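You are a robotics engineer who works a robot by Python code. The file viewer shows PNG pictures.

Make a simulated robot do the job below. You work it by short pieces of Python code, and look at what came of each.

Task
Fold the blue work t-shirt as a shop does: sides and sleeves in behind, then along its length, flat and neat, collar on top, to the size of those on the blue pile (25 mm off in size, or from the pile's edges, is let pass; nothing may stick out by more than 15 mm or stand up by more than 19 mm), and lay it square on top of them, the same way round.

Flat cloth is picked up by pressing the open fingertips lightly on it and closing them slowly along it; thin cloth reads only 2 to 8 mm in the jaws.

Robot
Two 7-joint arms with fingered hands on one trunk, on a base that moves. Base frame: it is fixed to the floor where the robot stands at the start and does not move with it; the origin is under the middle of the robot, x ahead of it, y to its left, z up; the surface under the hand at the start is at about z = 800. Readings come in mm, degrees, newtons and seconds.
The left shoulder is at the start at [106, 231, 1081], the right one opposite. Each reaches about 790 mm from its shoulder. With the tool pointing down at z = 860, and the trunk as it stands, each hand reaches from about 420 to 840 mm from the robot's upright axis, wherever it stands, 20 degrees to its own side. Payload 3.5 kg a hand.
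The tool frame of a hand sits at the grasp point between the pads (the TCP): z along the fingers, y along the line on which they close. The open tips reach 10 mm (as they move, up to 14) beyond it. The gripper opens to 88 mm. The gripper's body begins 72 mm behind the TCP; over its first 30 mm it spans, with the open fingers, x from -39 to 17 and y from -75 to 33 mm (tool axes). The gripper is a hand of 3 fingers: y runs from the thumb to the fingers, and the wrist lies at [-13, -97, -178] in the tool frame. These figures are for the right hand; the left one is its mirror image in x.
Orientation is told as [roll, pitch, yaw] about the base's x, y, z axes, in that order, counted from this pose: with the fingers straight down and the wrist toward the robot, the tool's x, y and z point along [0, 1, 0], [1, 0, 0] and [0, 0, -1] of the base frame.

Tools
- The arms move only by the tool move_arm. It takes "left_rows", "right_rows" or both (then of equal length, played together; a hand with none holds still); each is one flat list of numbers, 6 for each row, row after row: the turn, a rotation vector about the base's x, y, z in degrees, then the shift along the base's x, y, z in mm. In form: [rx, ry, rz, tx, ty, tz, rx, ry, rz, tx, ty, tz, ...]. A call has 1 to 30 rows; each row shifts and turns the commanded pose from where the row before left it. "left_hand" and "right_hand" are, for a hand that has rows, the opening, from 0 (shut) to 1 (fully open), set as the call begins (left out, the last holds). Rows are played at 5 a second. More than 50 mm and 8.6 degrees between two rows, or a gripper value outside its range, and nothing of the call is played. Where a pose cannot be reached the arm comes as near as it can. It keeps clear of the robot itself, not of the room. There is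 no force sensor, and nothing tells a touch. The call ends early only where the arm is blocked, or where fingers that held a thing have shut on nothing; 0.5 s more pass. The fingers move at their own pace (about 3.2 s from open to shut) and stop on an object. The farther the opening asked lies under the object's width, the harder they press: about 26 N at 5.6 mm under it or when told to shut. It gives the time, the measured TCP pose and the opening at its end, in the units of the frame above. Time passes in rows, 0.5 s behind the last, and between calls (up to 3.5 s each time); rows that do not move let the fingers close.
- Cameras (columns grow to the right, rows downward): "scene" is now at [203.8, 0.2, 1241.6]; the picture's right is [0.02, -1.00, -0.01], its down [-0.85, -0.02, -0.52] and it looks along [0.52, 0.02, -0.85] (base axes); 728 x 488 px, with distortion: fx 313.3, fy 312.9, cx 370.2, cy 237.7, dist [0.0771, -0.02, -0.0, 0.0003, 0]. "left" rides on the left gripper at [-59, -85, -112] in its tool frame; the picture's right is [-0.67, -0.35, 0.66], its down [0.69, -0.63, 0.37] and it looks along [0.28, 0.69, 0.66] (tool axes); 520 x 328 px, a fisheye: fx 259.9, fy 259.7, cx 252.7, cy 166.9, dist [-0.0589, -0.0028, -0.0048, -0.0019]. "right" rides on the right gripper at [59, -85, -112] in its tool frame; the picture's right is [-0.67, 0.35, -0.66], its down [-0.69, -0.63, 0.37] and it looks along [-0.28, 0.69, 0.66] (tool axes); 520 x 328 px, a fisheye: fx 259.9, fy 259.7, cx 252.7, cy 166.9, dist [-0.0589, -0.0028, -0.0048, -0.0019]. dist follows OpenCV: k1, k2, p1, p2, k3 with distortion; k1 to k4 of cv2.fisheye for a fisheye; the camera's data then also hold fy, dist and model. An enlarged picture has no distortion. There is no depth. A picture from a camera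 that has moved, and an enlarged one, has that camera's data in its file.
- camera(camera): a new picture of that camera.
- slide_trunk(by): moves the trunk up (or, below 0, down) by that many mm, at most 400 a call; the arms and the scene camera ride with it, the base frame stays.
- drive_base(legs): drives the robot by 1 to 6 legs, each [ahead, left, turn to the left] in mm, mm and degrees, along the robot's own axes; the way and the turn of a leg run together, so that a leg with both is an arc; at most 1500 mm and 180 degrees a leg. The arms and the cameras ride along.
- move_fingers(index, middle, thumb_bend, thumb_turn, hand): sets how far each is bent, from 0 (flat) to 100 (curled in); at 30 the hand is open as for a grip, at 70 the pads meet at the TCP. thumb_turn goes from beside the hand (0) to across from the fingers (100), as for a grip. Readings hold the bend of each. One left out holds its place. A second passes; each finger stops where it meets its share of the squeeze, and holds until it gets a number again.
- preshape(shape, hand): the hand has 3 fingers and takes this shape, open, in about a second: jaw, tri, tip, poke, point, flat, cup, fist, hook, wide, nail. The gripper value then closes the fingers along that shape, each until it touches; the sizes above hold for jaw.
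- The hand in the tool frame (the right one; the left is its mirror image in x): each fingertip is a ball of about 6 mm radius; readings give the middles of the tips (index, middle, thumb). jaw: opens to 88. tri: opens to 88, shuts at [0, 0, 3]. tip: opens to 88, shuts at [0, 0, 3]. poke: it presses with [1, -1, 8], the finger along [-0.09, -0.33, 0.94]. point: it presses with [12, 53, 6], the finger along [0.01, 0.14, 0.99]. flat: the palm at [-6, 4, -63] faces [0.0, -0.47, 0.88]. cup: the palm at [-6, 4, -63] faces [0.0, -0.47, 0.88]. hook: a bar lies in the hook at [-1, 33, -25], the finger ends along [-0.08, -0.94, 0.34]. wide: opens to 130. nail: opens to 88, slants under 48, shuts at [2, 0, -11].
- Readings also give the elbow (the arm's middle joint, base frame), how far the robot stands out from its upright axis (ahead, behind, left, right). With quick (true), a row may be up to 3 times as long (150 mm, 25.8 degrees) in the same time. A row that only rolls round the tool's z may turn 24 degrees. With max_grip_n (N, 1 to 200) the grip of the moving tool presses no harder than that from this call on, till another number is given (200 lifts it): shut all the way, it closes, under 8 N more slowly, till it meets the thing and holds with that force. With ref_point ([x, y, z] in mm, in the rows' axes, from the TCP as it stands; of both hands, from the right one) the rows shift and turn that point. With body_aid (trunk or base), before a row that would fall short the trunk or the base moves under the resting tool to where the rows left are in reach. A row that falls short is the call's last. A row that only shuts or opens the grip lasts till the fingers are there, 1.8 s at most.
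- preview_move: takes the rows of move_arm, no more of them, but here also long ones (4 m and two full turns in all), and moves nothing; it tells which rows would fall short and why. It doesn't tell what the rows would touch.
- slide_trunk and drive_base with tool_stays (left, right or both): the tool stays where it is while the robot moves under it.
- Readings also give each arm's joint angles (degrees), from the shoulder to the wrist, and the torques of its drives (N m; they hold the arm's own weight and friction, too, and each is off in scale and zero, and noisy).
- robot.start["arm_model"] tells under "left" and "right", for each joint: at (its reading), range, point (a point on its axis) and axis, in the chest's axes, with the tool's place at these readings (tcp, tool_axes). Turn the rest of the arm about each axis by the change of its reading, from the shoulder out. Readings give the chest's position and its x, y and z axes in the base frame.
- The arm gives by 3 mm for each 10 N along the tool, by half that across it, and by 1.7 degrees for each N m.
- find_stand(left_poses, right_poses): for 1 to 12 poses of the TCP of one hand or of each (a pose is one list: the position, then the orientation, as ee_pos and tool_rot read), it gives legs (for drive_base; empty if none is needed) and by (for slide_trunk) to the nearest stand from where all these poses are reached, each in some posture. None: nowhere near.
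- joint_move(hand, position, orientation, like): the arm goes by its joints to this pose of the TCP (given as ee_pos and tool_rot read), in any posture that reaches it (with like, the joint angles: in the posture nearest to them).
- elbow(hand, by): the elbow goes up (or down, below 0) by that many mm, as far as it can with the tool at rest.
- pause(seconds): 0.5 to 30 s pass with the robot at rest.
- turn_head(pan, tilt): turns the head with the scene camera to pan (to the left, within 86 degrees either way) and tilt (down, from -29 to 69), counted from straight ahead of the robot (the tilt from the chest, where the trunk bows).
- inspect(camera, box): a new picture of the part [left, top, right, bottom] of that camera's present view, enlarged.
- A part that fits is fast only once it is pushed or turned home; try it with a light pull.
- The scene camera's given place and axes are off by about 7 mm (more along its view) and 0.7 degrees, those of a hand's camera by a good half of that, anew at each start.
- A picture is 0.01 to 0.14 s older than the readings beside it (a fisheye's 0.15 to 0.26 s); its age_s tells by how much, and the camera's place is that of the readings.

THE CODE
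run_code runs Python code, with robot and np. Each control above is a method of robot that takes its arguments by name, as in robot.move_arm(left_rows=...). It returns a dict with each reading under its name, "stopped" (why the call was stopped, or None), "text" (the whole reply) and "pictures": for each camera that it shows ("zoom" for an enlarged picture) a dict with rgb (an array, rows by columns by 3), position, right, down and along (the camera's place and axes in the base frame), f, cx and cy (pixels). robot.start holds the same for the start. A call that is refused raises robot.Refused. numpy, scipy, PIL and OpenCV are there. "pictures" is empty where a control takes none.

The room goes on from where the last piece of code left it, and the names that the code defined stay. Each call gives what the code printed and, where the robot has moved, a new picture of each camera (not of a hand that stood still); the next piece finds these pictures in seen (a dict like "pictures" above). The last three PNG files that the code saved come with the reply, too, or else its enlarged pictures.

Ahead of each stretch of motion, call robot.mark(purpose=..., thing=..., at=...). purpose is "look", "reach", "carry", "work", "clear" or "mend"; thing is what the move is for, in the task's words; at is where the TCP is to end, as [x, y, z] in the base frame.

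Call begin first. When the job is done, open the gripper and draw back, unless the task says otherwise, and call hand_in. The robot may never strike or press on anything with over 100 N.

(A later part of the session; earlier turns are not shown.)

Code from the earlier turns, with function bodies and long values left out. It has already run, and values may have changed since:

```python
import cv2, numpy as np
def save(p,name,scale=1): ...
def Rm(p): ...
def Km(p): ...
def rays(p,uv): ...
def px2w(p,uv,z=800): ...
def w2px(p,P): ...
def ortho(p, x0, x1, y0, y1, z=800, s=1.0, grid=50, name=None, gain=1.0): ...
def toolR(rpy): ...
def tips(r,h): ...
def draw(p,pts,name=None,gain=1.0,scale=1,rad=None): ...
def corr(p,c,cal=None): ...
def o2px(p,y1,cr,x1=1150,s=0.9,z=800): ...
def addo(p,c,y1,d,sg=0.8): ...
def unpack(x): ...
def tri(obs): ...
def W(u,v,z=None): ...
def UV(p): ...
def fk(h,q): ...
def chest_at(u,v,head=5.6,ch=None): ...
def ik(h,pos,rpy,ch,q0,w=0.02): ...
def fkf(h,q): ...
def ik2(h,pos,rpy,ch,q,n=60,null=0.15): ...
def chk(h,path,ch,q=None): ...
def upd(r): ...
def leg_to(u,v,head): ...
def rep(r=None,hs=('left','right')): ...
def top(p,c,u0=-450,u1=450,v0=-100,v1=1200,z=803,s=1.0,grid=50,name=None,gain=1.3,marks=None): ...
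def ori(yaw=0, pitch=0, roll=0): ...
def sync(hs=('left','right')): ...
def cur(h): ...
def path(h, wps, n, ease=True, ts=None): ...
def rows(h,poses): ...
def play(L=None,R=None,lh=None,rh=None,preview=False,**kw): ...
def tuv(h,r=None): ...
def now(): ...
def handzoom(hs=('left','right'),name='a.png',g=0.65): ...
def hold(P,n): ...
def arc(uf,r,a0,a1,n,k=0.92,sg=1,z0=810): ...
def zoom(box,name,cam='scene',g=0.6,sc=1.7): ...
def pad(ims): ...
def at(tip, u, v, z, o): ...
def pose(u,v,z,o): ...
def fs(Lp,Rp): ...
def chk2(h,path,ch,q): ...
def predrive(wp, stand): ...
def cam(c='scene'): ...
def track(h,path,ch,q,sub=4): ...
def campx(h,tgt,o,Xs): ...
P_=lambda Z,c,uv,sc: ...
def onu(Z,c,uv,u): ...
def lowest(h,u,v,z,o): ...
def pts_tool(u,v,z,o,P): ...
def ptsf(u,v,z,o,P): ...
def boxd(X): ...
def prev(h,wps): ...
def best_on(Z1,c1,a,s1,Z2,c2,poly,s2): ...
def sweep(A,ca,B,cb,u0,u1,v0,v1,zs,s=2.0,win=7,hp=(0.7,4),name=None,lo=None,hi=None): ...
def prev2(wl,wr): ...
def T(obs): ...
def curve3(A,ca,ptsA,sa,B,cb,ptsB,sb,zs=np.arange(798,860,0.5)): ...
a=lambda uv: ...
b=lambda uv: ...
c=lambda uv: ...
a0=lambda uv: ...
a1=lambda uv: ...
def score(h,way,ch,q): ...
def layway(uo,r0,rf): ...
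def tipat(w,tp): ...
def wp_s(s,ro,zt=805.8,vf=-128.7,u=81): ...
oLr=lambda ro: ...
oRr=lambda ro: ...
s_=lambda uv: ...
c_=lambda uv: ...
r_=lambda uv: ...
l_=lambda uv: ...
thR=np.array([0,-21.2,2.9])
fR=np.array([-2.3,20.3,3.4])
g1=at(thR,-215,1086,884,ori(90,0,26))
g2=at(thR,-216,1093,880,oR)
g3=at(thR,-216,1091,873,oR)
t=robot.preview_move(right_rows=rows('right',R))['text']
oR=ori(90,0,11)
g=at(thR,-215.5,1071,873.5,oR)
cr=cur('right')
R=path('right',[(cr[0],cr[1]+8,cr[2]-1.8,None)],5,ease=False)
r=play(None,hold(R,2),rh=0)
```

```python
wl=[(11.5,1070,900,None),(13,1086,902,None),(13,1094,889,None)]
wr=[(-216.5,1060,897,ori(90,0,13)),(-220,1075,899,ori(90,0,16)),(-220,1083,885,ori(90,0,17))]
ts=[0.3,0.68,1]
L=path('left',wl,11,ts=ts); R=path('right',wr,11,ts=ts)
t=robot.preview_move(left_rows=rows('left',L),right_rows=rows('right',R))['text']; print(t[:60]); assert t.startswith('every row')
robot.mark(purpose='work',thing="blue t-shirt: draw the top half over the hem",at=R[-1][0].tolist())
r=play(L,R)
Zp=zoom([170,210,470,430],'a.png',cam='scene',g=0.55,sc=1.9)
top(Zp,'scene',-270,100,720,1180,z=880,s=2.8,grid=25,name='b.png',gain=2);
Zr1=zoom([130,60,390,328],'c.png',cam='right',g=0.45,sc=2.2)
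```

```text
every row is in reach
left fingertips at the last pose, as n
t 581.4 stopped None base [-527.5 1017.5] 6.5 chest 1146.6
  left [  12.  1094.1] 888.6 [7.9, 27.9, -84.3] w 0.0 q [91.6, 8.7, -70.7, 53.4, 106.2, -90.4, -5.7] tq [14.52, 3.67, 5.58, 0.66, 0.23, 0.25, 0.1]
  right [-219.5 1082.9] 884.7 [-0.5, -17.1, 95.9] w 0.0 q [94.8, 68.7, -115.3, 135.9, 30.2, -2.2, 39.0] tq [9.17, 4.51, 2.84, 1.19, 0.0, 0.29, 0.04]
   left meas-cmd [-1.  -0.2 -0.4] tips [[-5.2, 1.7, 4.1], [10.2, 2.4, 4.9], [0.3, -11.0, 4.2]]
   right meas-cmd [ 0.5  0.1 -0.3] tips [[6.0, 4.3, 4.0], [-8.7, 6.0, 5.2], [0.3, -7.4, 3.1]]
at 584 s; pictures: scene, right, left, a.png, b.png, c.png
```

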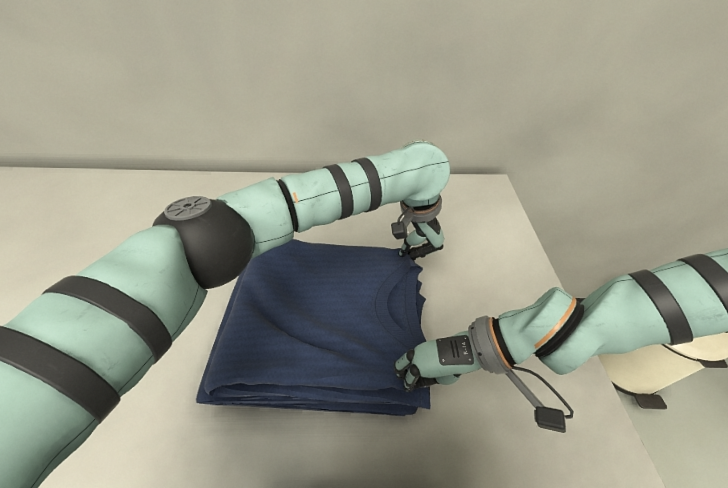

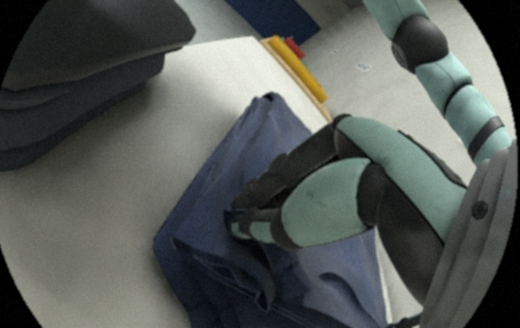

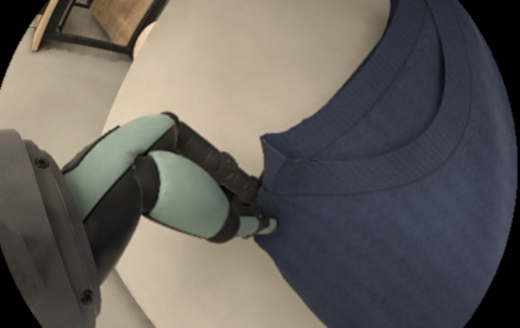

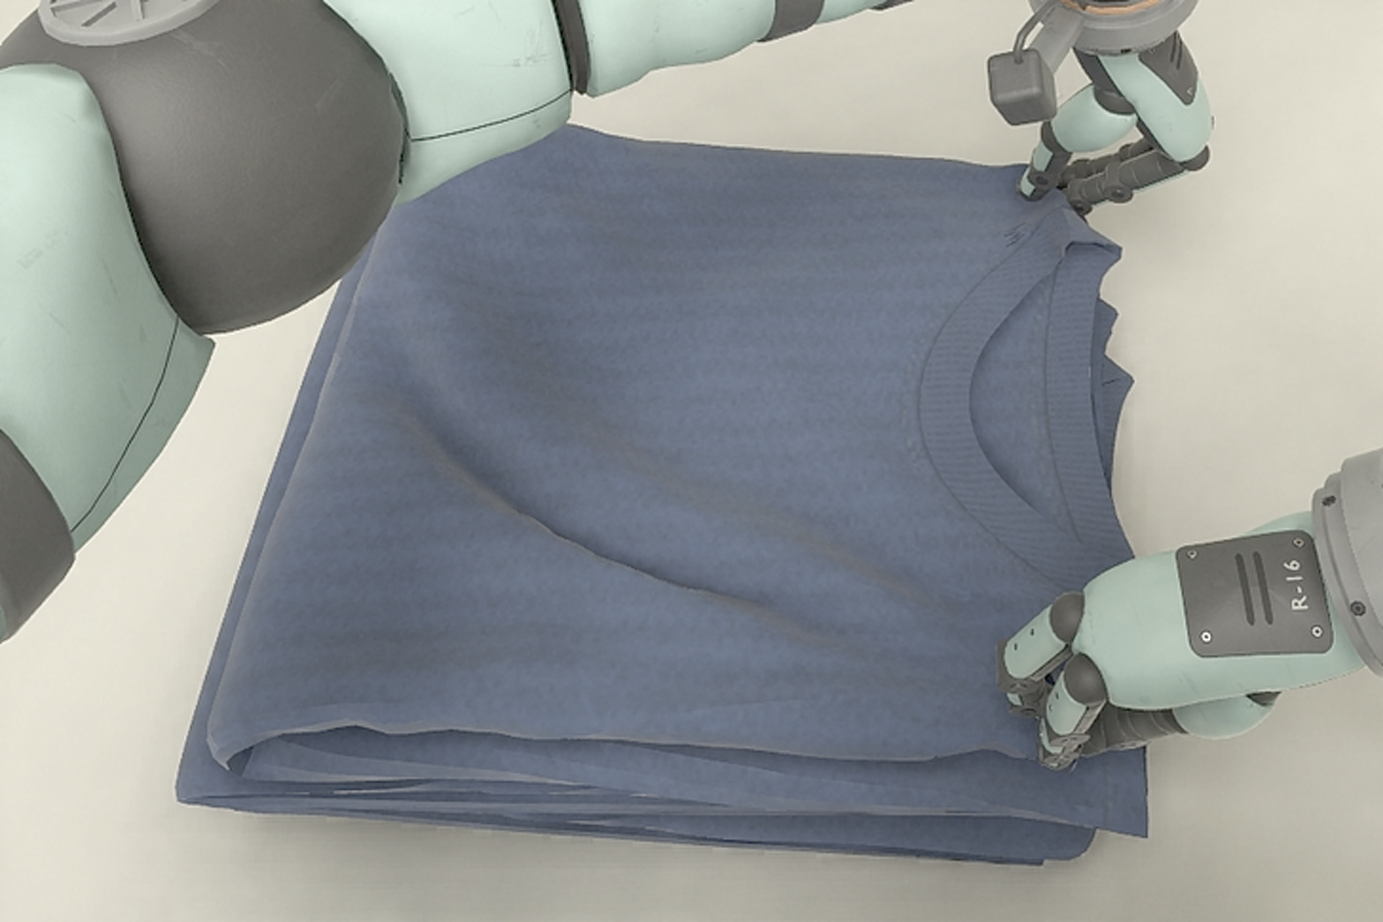

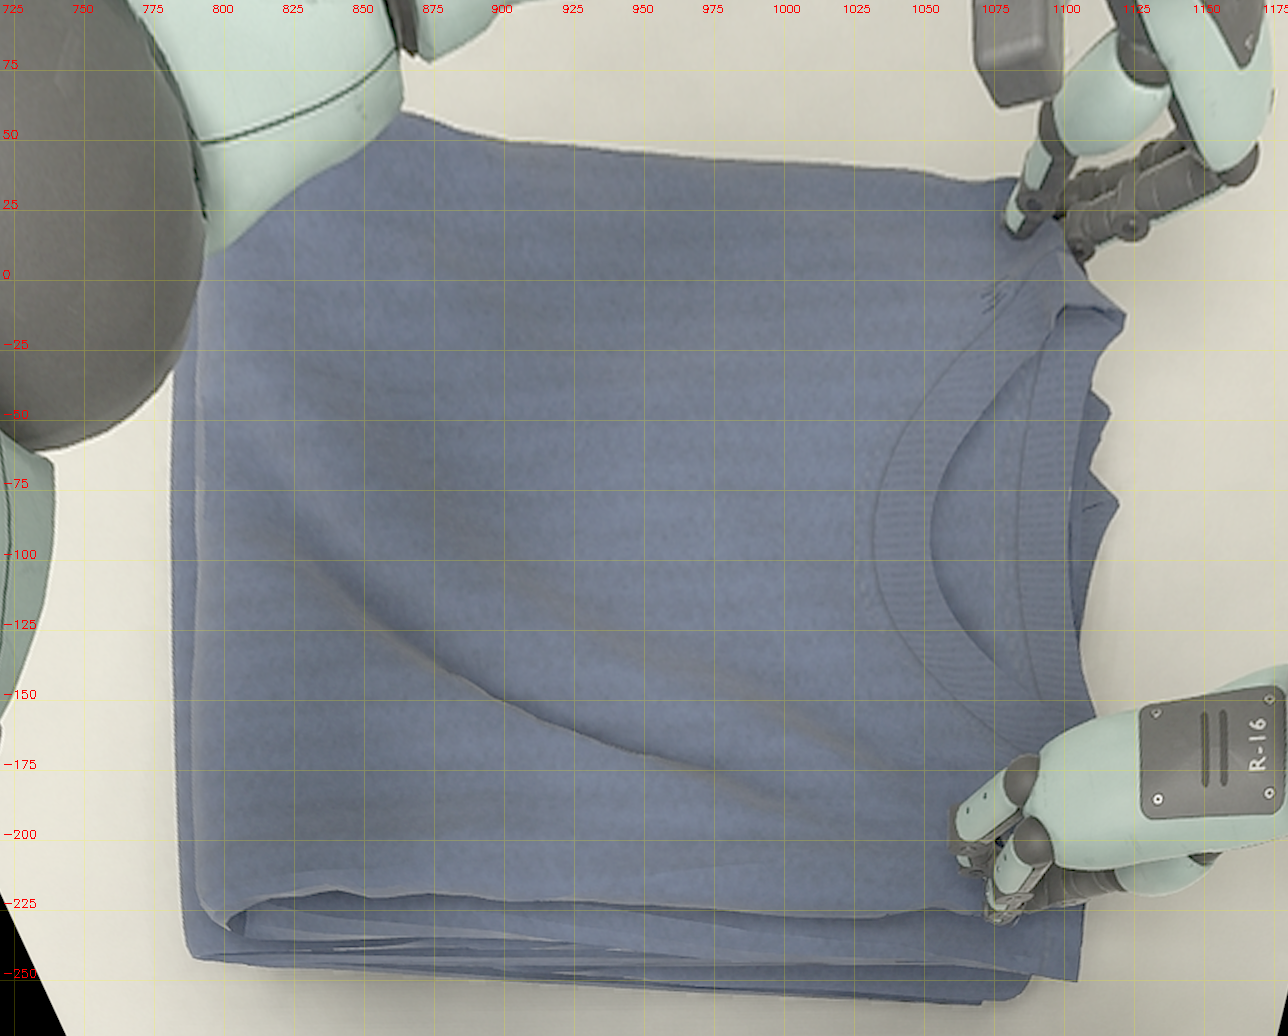

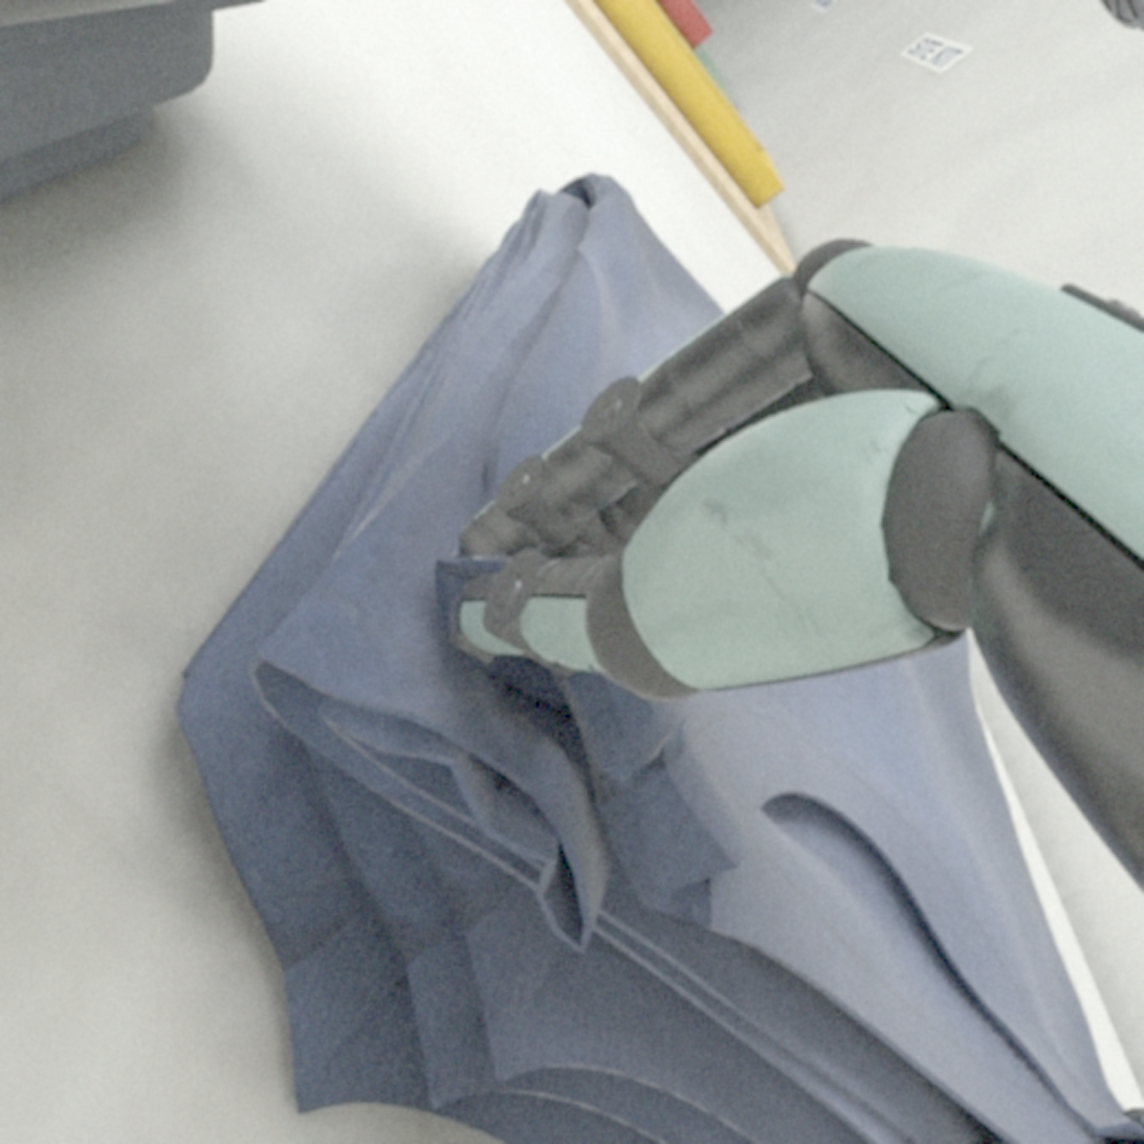

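```python
rep(); print(cur('left'),cur('right'))
Zr1=zoom([200,190,340,320],'a.png',cam='right',g=0.45,sc=2.2)
Zl1=zoom([220,0,520,328],'b.png',cam='left',g=0.55,sc=2.2)
Zc2=zoom([350,300,460,420],'c.png',cam='scene',g=0.5,sc=1.9)
```

```text
t 581.4 stopped None base [-527.5 1017.5] 6.5 chest 1146.6
  left [  12.  1094.1] 888.6 [7.9, 27.9, -84.3] w 0.0 q [91.6, 8.7, -70.7, 53.4, 106.2, -90.4, -5.7] tq [14.52, 3.67, 5.58, 0.66, 0.23, 0.25, 0.1]
  right [-219.5 1082.9] 884.7 [-0.5, -17.1, 95.9] w 0.0 q [94.8, 68.7, -115.3, 135.9, 30.2, -2.2, 39.0] tq [9.17, 4.51, 2.84, 1.19, 0.0, 0.29, 0.04]
[  13. 1094.  889.] [-220. 1083.  885.]
at 585 s; pictures: a.png, b.png, c.png
```

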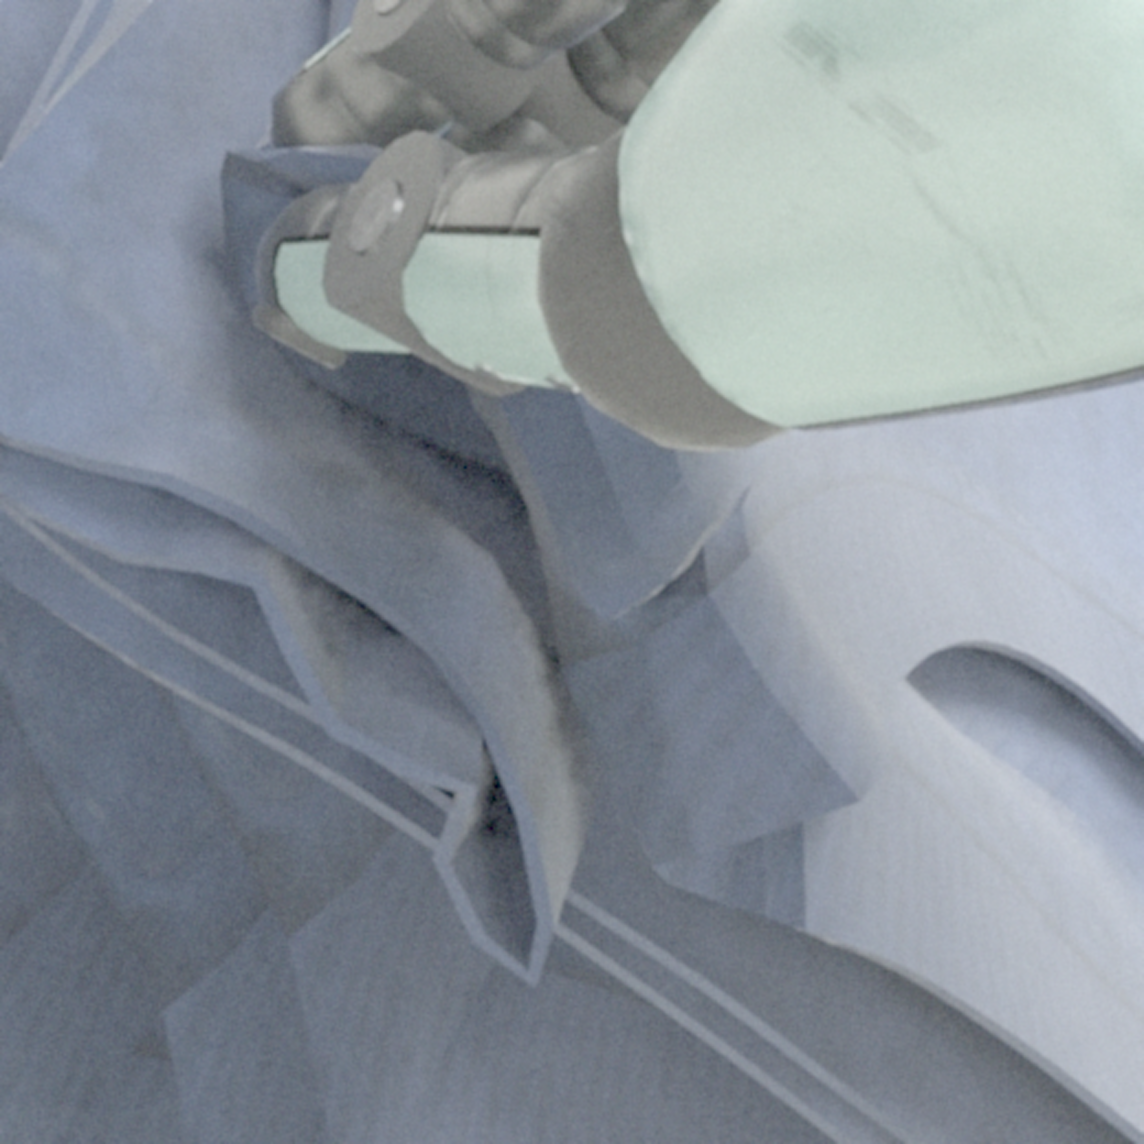

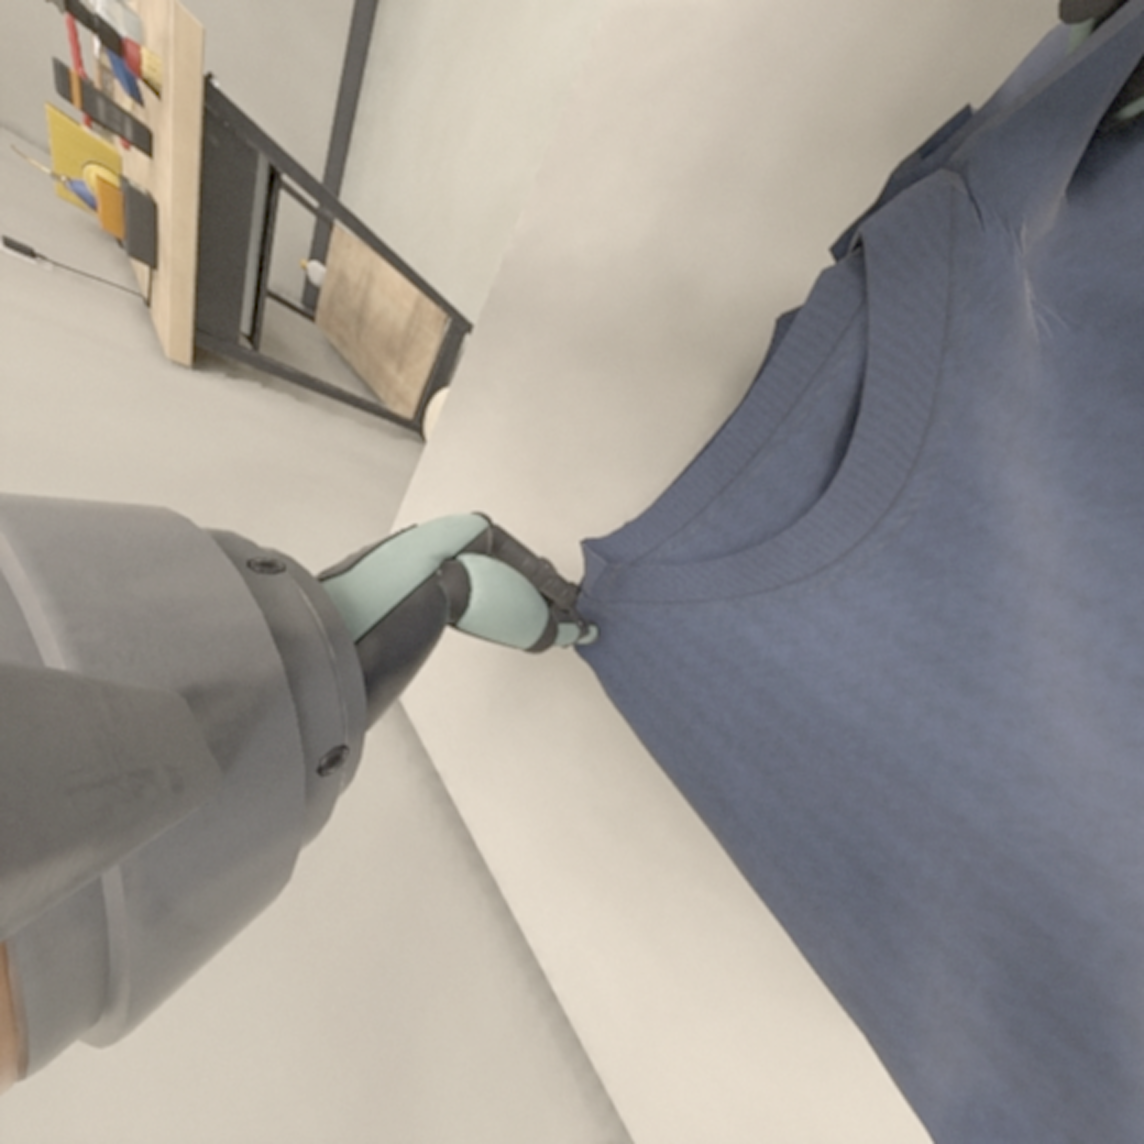

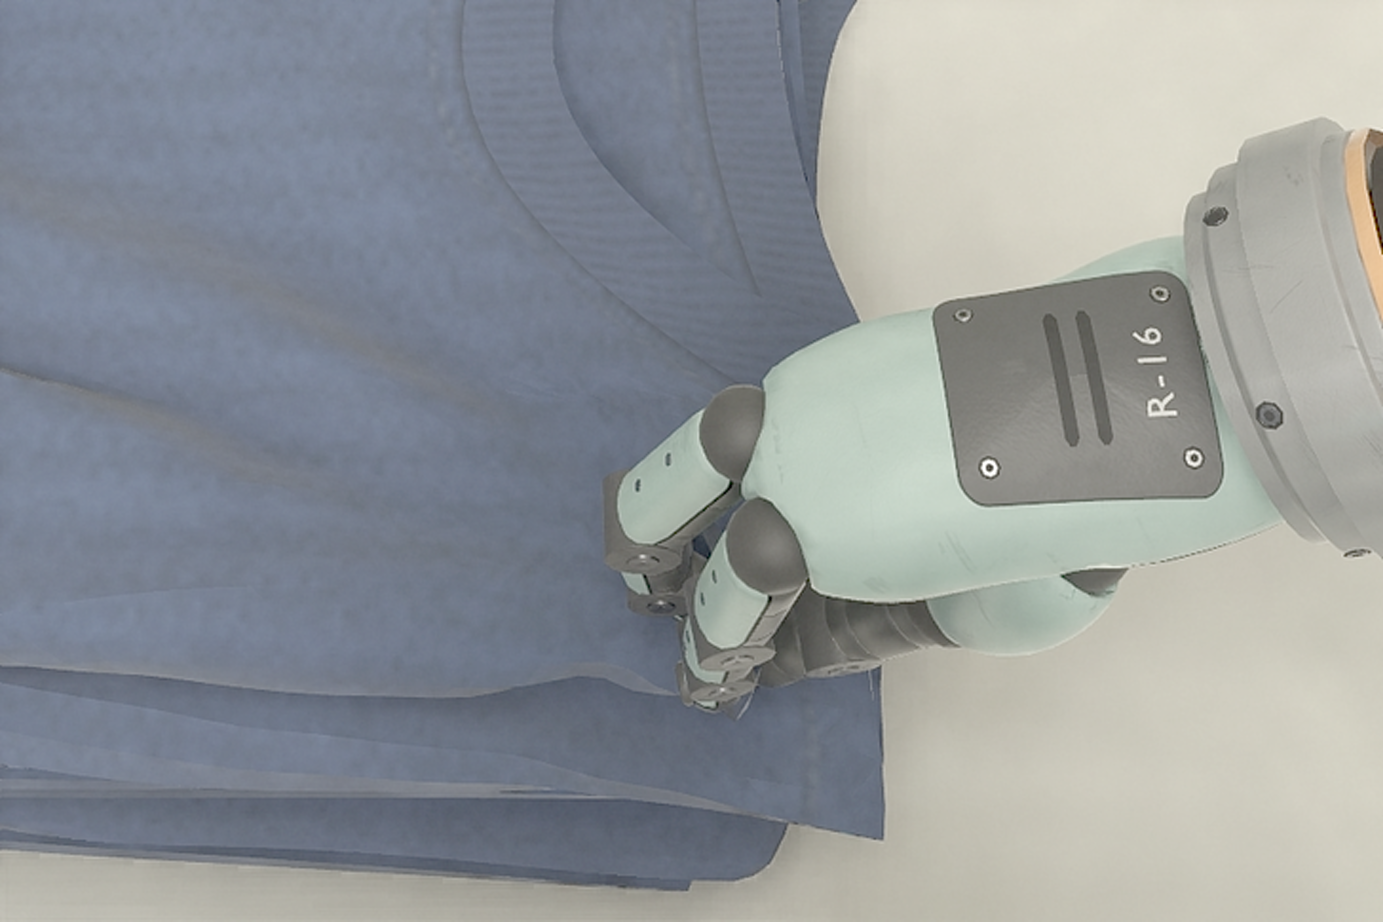

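```python
wr=[(-219,1080,905,ori(90,0,6)),(-219,1078,916,ori(90,0,-12))]
R=path('right',wr,7)
t=robot.preview_move(right_rows=rows('right',R))['text']; print(t[:200]); assert t.startswith('every row')
robot.mark(purpose='mend',thing="blue t-shirt's near collar point",at=R[-1][0].tolist())
r=play(None,R)
Zr1=zoom([170,170,370,328],'a.png',cam='right',g=0.45,sc=2.2)
Zl1=zoom([320,0,460,120],'b.png',cam='left',g=0.5,sc=2.2)
```

```text
every row is in reach
right fingertips at the last pose, as now bent (base frame): [[517.0, -1021.0, 911.0], [532.0, -1018.0, 910.0], [524.0, -1031.0, 914.0]]
t 587.6 stopped None base [-527.5 1017.6] 6.5 chest 1146.5
  right [-218.5 1077.6] 915.5 [-0.5, 12.2, 95.7] w 0.0 q [138.7, 39.1, -137.4, 135.5, 55.3, -5.9, 53.0] tq [9.75, 4.41, 1.79, -0.5, -0.03, 0.19, 0.03]
   right meas-cmd [ 0.5  0.4 -0.5] tips [[6.0, 4.3, 4.0], [-9.2, 5.1, 4.7], [-0.2, -5.9, 2.3]]
at 589 s; pictures: scene, right, a.png, b.png
```

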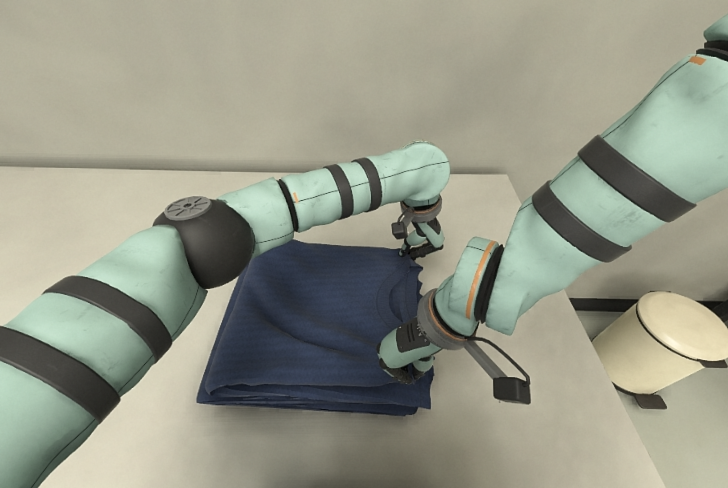

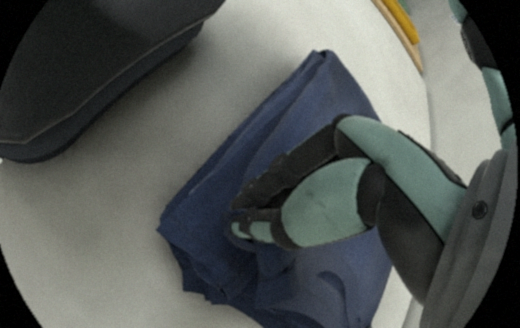

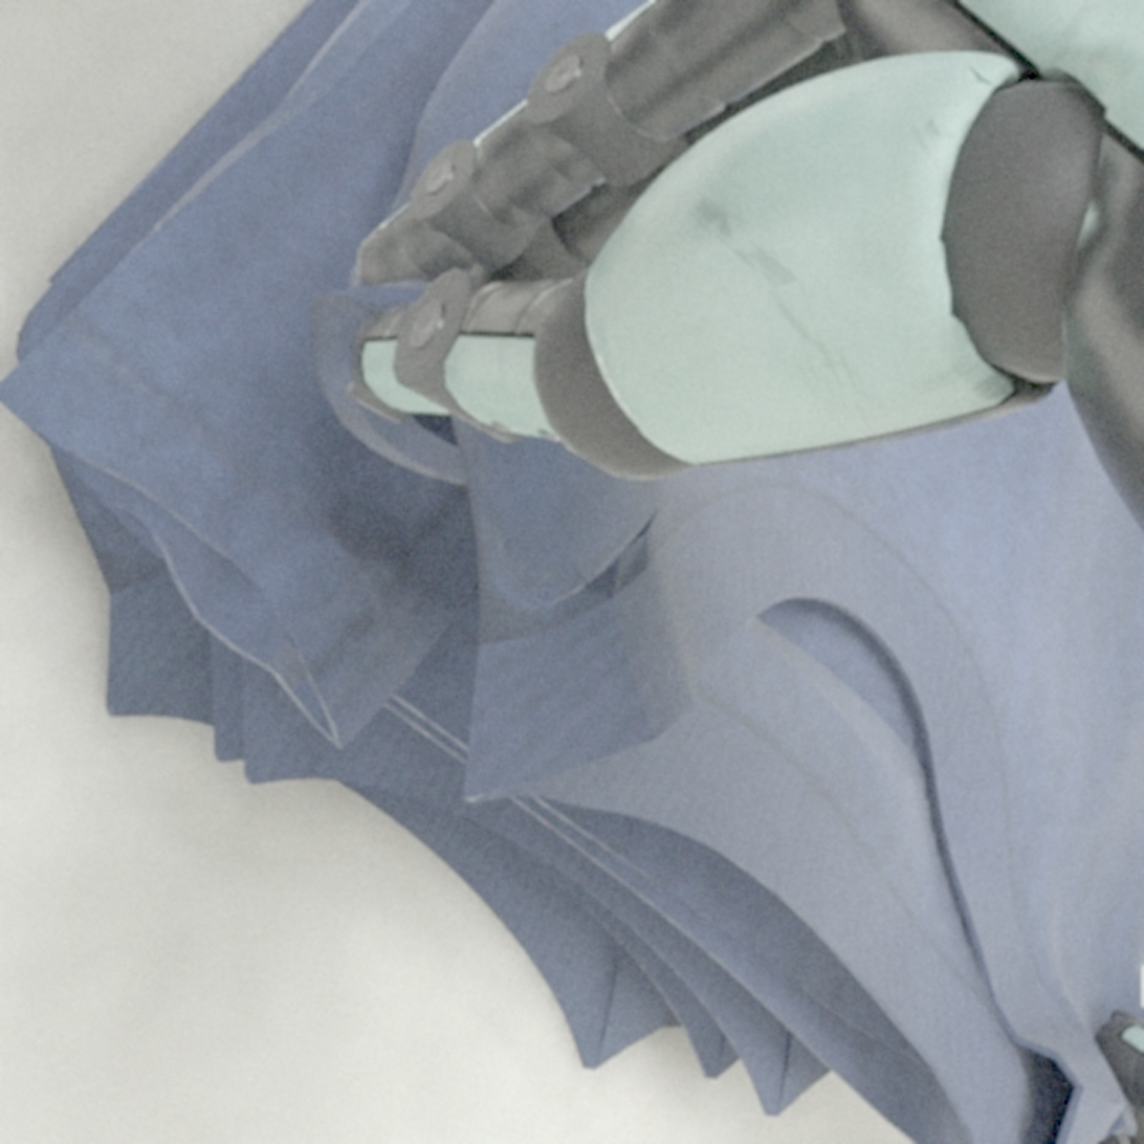

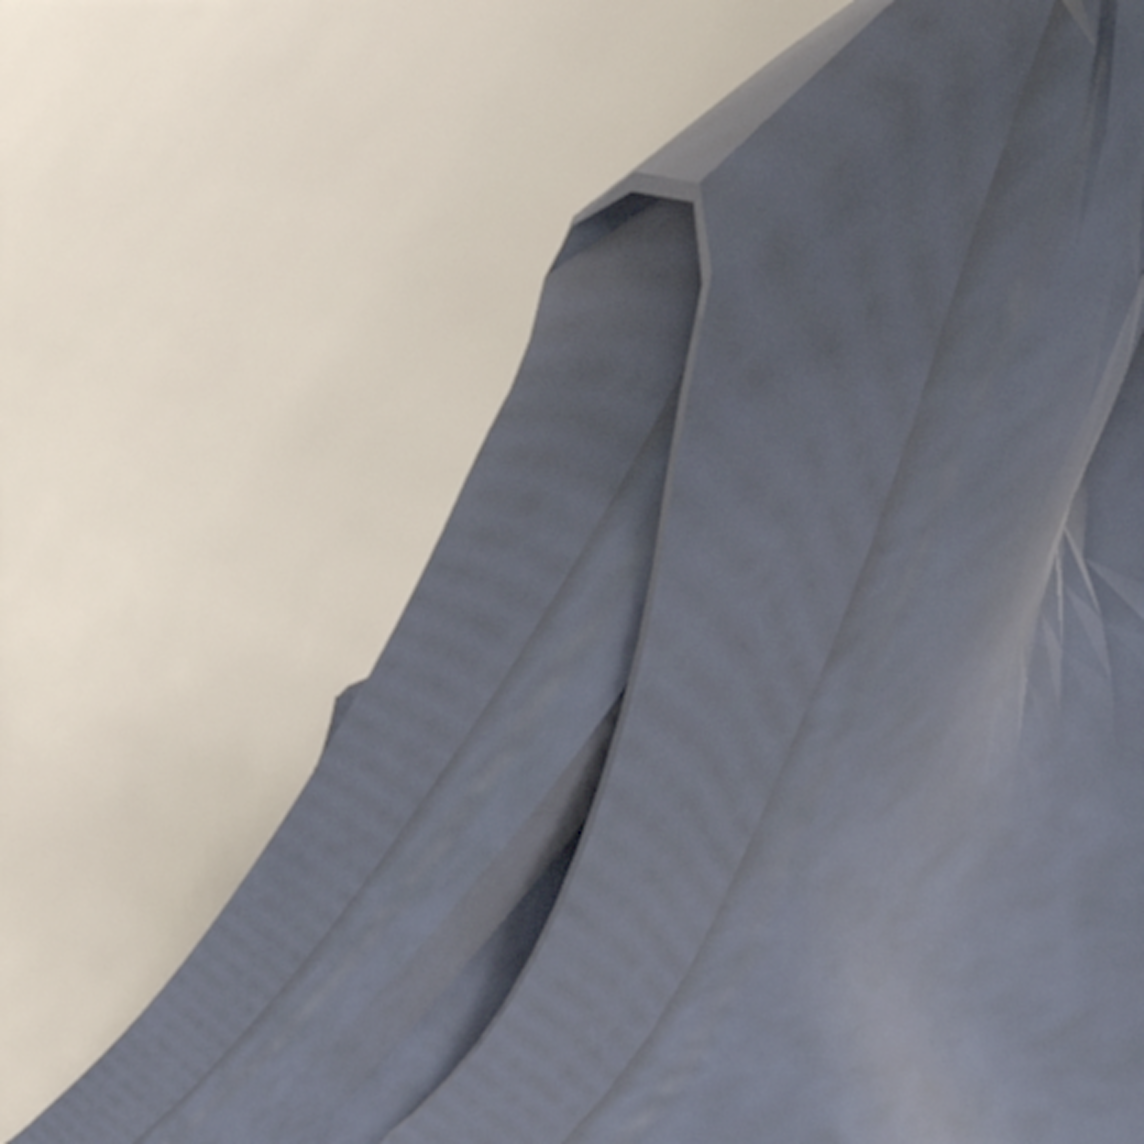

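```python
R=path('right',[(-221,1085,893,ori(90,0,-10))],5)
robot.mark(purpose='work',thing="blue t-shirt: set the near shoulder down",at=R[-1][0].tolist())
r=play(None,R)
wl=[(13,1097,891,None),(13,1116,893,ori(-90,-8,24)),(14,1138,900,ori(-90,-8,18)),(18,1146,940,ori(-90,-8,10))]
wr=[(-221,1090,897,ori(90,0,-8)),(-221,1102,912,ori(90,0,-2)),(-222,1135,932,ori(90,0,8)),(-225,1185,950,ori(90,0,16))]
ts=[4/14,7/14,10/14,1]
L=path('left',wl,14,ease=False,ts=ts); R=path('right',wr,14,ease=False,ts=ts)
t=robot.preview_move(left_rows=rows('left',L),right_rows=rows('right',R))['text']; print(t[:200]); assert t.startswith('every row')
robot.mark(purpose='clear',thing="blue t-shirt on the pile",at=R[-1][0].tolist())
r=play(L,R,lh=0.28,rh=0.33)
Zp=zoom([170,210,470,430],'a.png',cam='scene',g=0.55,sc=1.9)
top(Zp,'scene',-270,100,720,1180,z=880,s=2.8,grid=25,name='b.png',gain=2);
Zr1=zoom([140,60,390,328],'c.png',cam='right',g=0.45,sc=2.2)
```

```text
t 590.6 stopped None base [-527.5 1017.6] 6.5 chest 1146.6
  right [-220.6 1084.7] 892.4 [-0.1, 10.4, 95.9] w 0.0 q [129.3, 43.8, -134.1, 135.8, 51.6, -12.2, 52.9] tq [10.62, 2.84, 2.1, -0.22, 0.01, 0.21, 0.04]
   right meas-cmd [ 0.4  0.3 -0.6] tips [[6.0, 4.3, 4.0], [-9.2, 5.1, 4.7], [-0.2, -5.9, 2.3]]
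every row is in reach
left fingertips at the last pose, as now bent (base frame): [[761.0, -1070.0, 935.0], [776.0, -1069.0, 936.0], [765.0, -1058.0, 937.0]]
right fingertips at the last pose, as now 
t 594.8 stopped None base [-527.5 1017.6] 6.5 chest 1146.6
  left [  17.3 1145.7] 939.8 [7.8, 10.1, -84.3] w 26.1 q [91.2, 10.3, -61.7, 55.8, 106.3, -80.3, -10.6] tq [14.25, 3.23, 5.67, 0.87, 0.27, 0.28, 0.14]
  right [-224.6 1184.6] 949.7 [0.0, -16.0, 95.5] w 29.7 q [128.6, 90.8, -147.3, 138.7, -15.5, 24.8, 68.5] tq [6.78, -2.14, 2.7, 0.37, 0.15, 0.27, 0.03]
   left meas-cmd [-0.7  0.3 -0.2] tips [[-5.1, 18.2, 3.5], [8.7, 18.4, 4.3], [0.3, -18.9, 1.8]]
   right meas-cmd [ 0.4  0.4 -0.3] tips [[5.1, 20.7, 2.7], [-9.6, 19.5, 2.7], [0.2, -21.1, 2.2]]
at 595 s; pictures: scene, right, left, a.png, b.png, c.png
```

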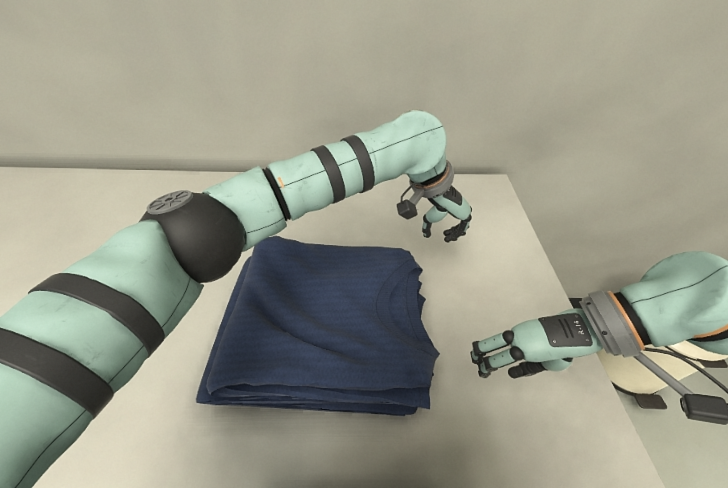

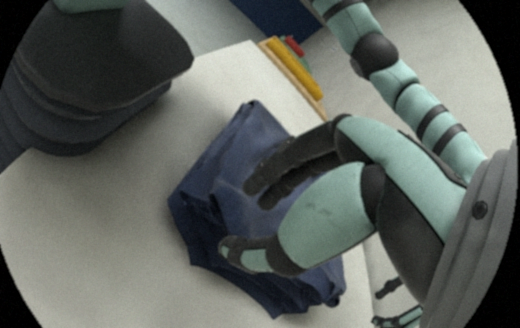

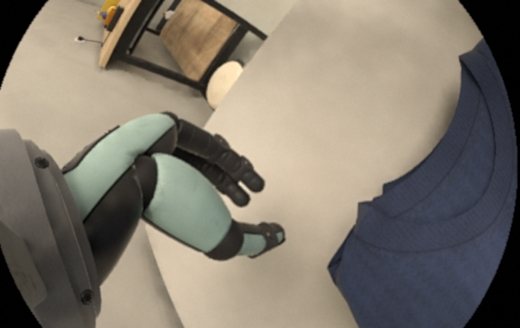

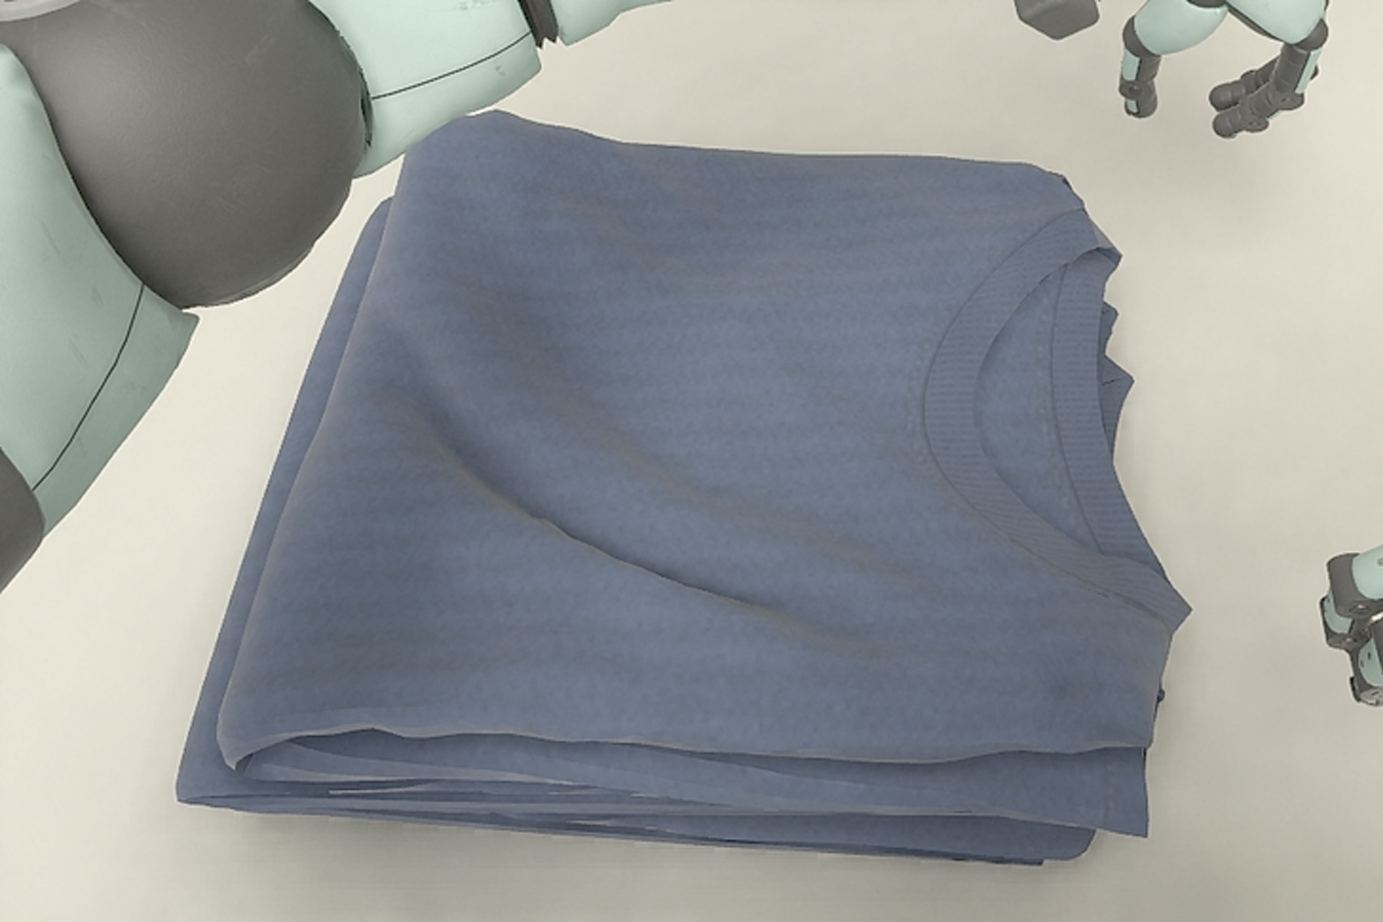

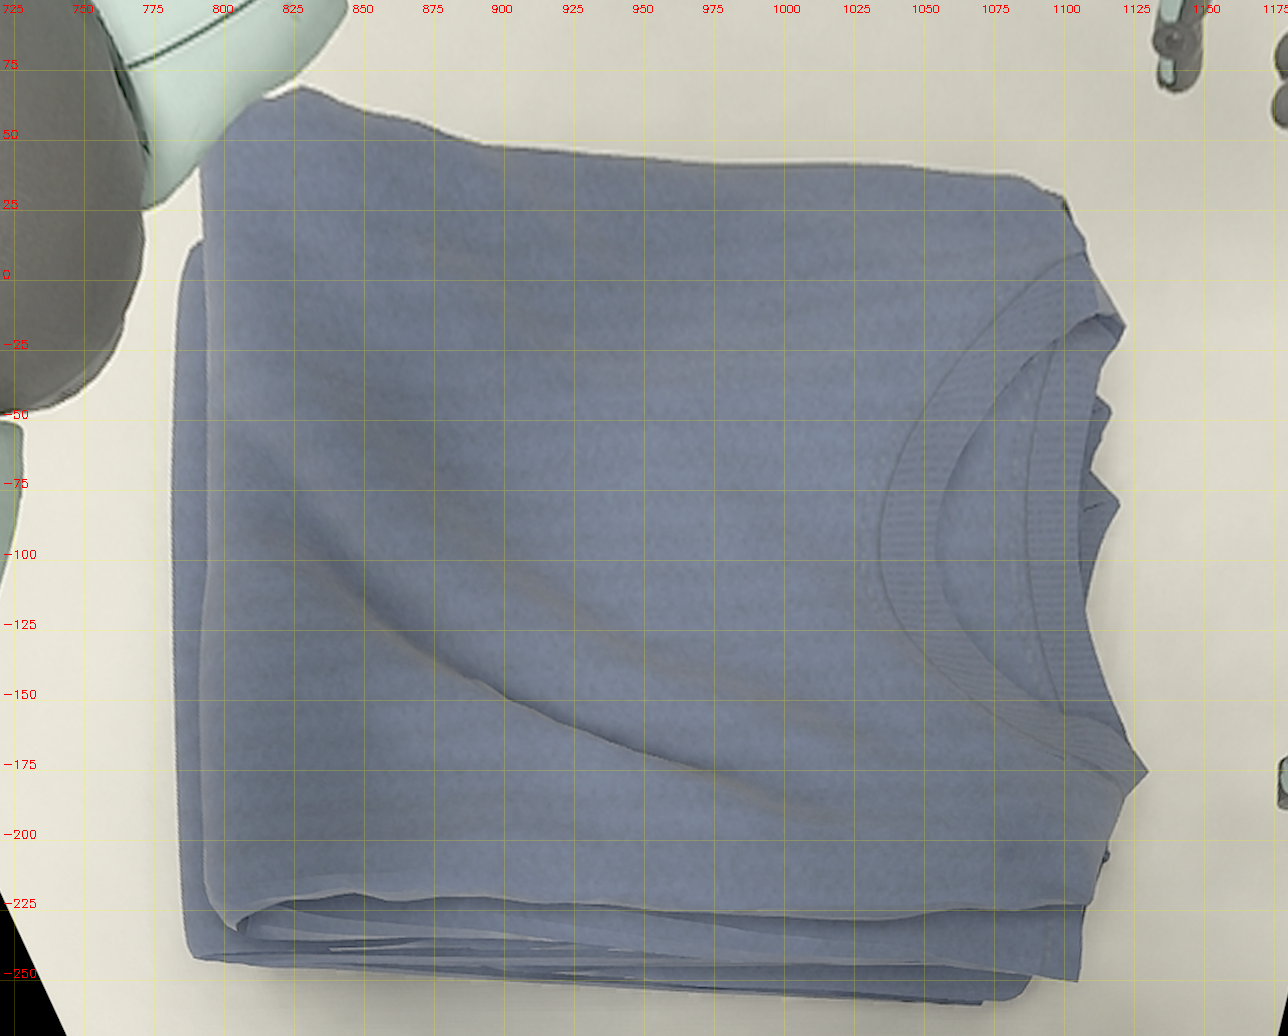

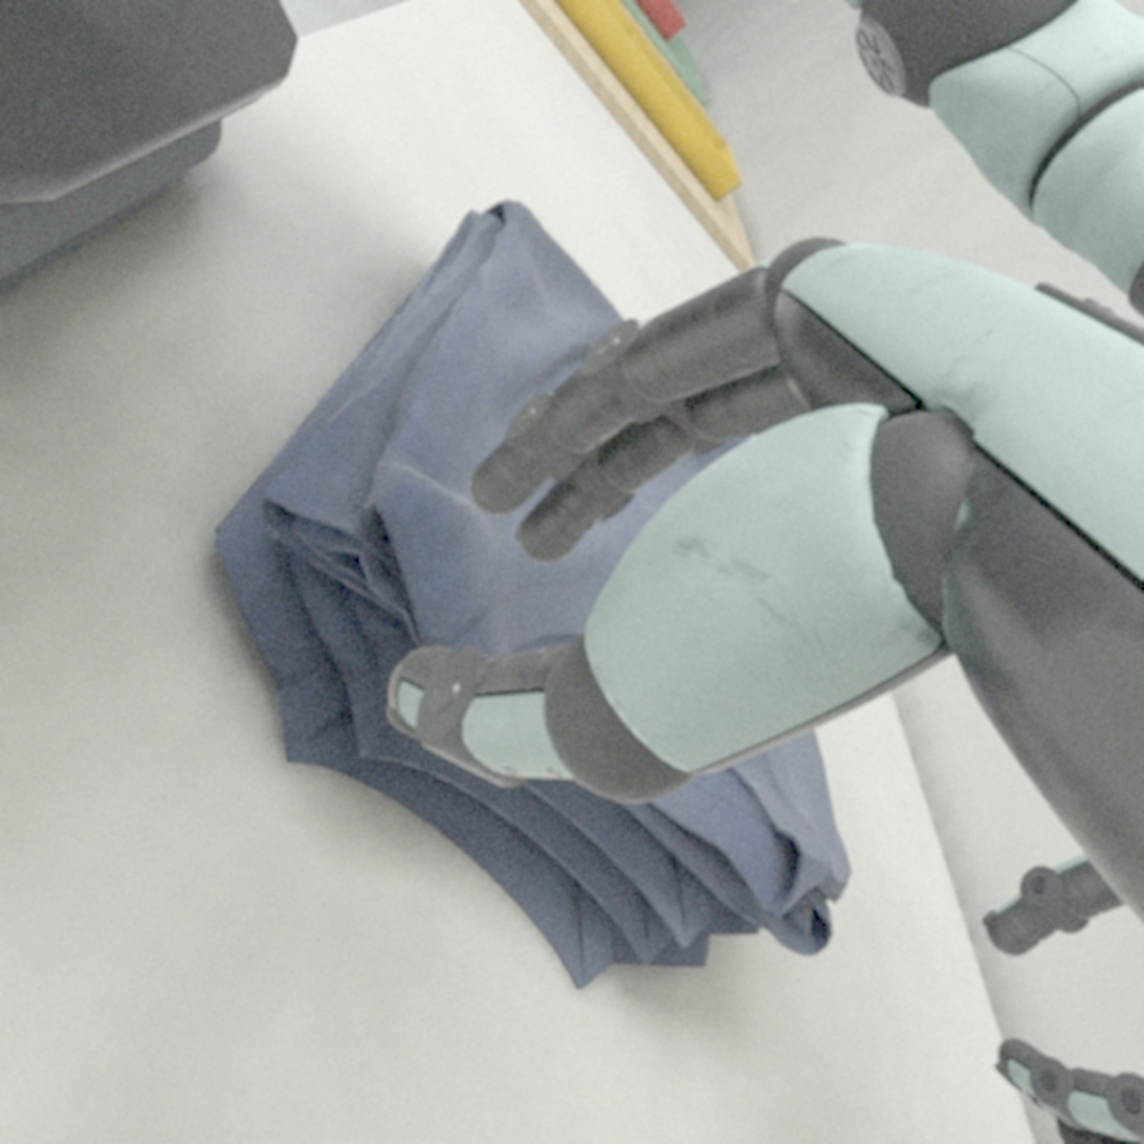

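```python
ZpA=Zp
ZlA=zoom([315,100,520,328],'b.png',cam='left',g=0.5,sc=2.2)
ZrA=zoom([270,240,360,328],'c.png',cam='right',g=0.45,sc=2.2)
ZsA=zoom([340,230,460,420],'a.png',cam='scene',g=0.5,sc=1.9)
```

```text
at 595 s; pictures: b.png, c.png, a.png
```

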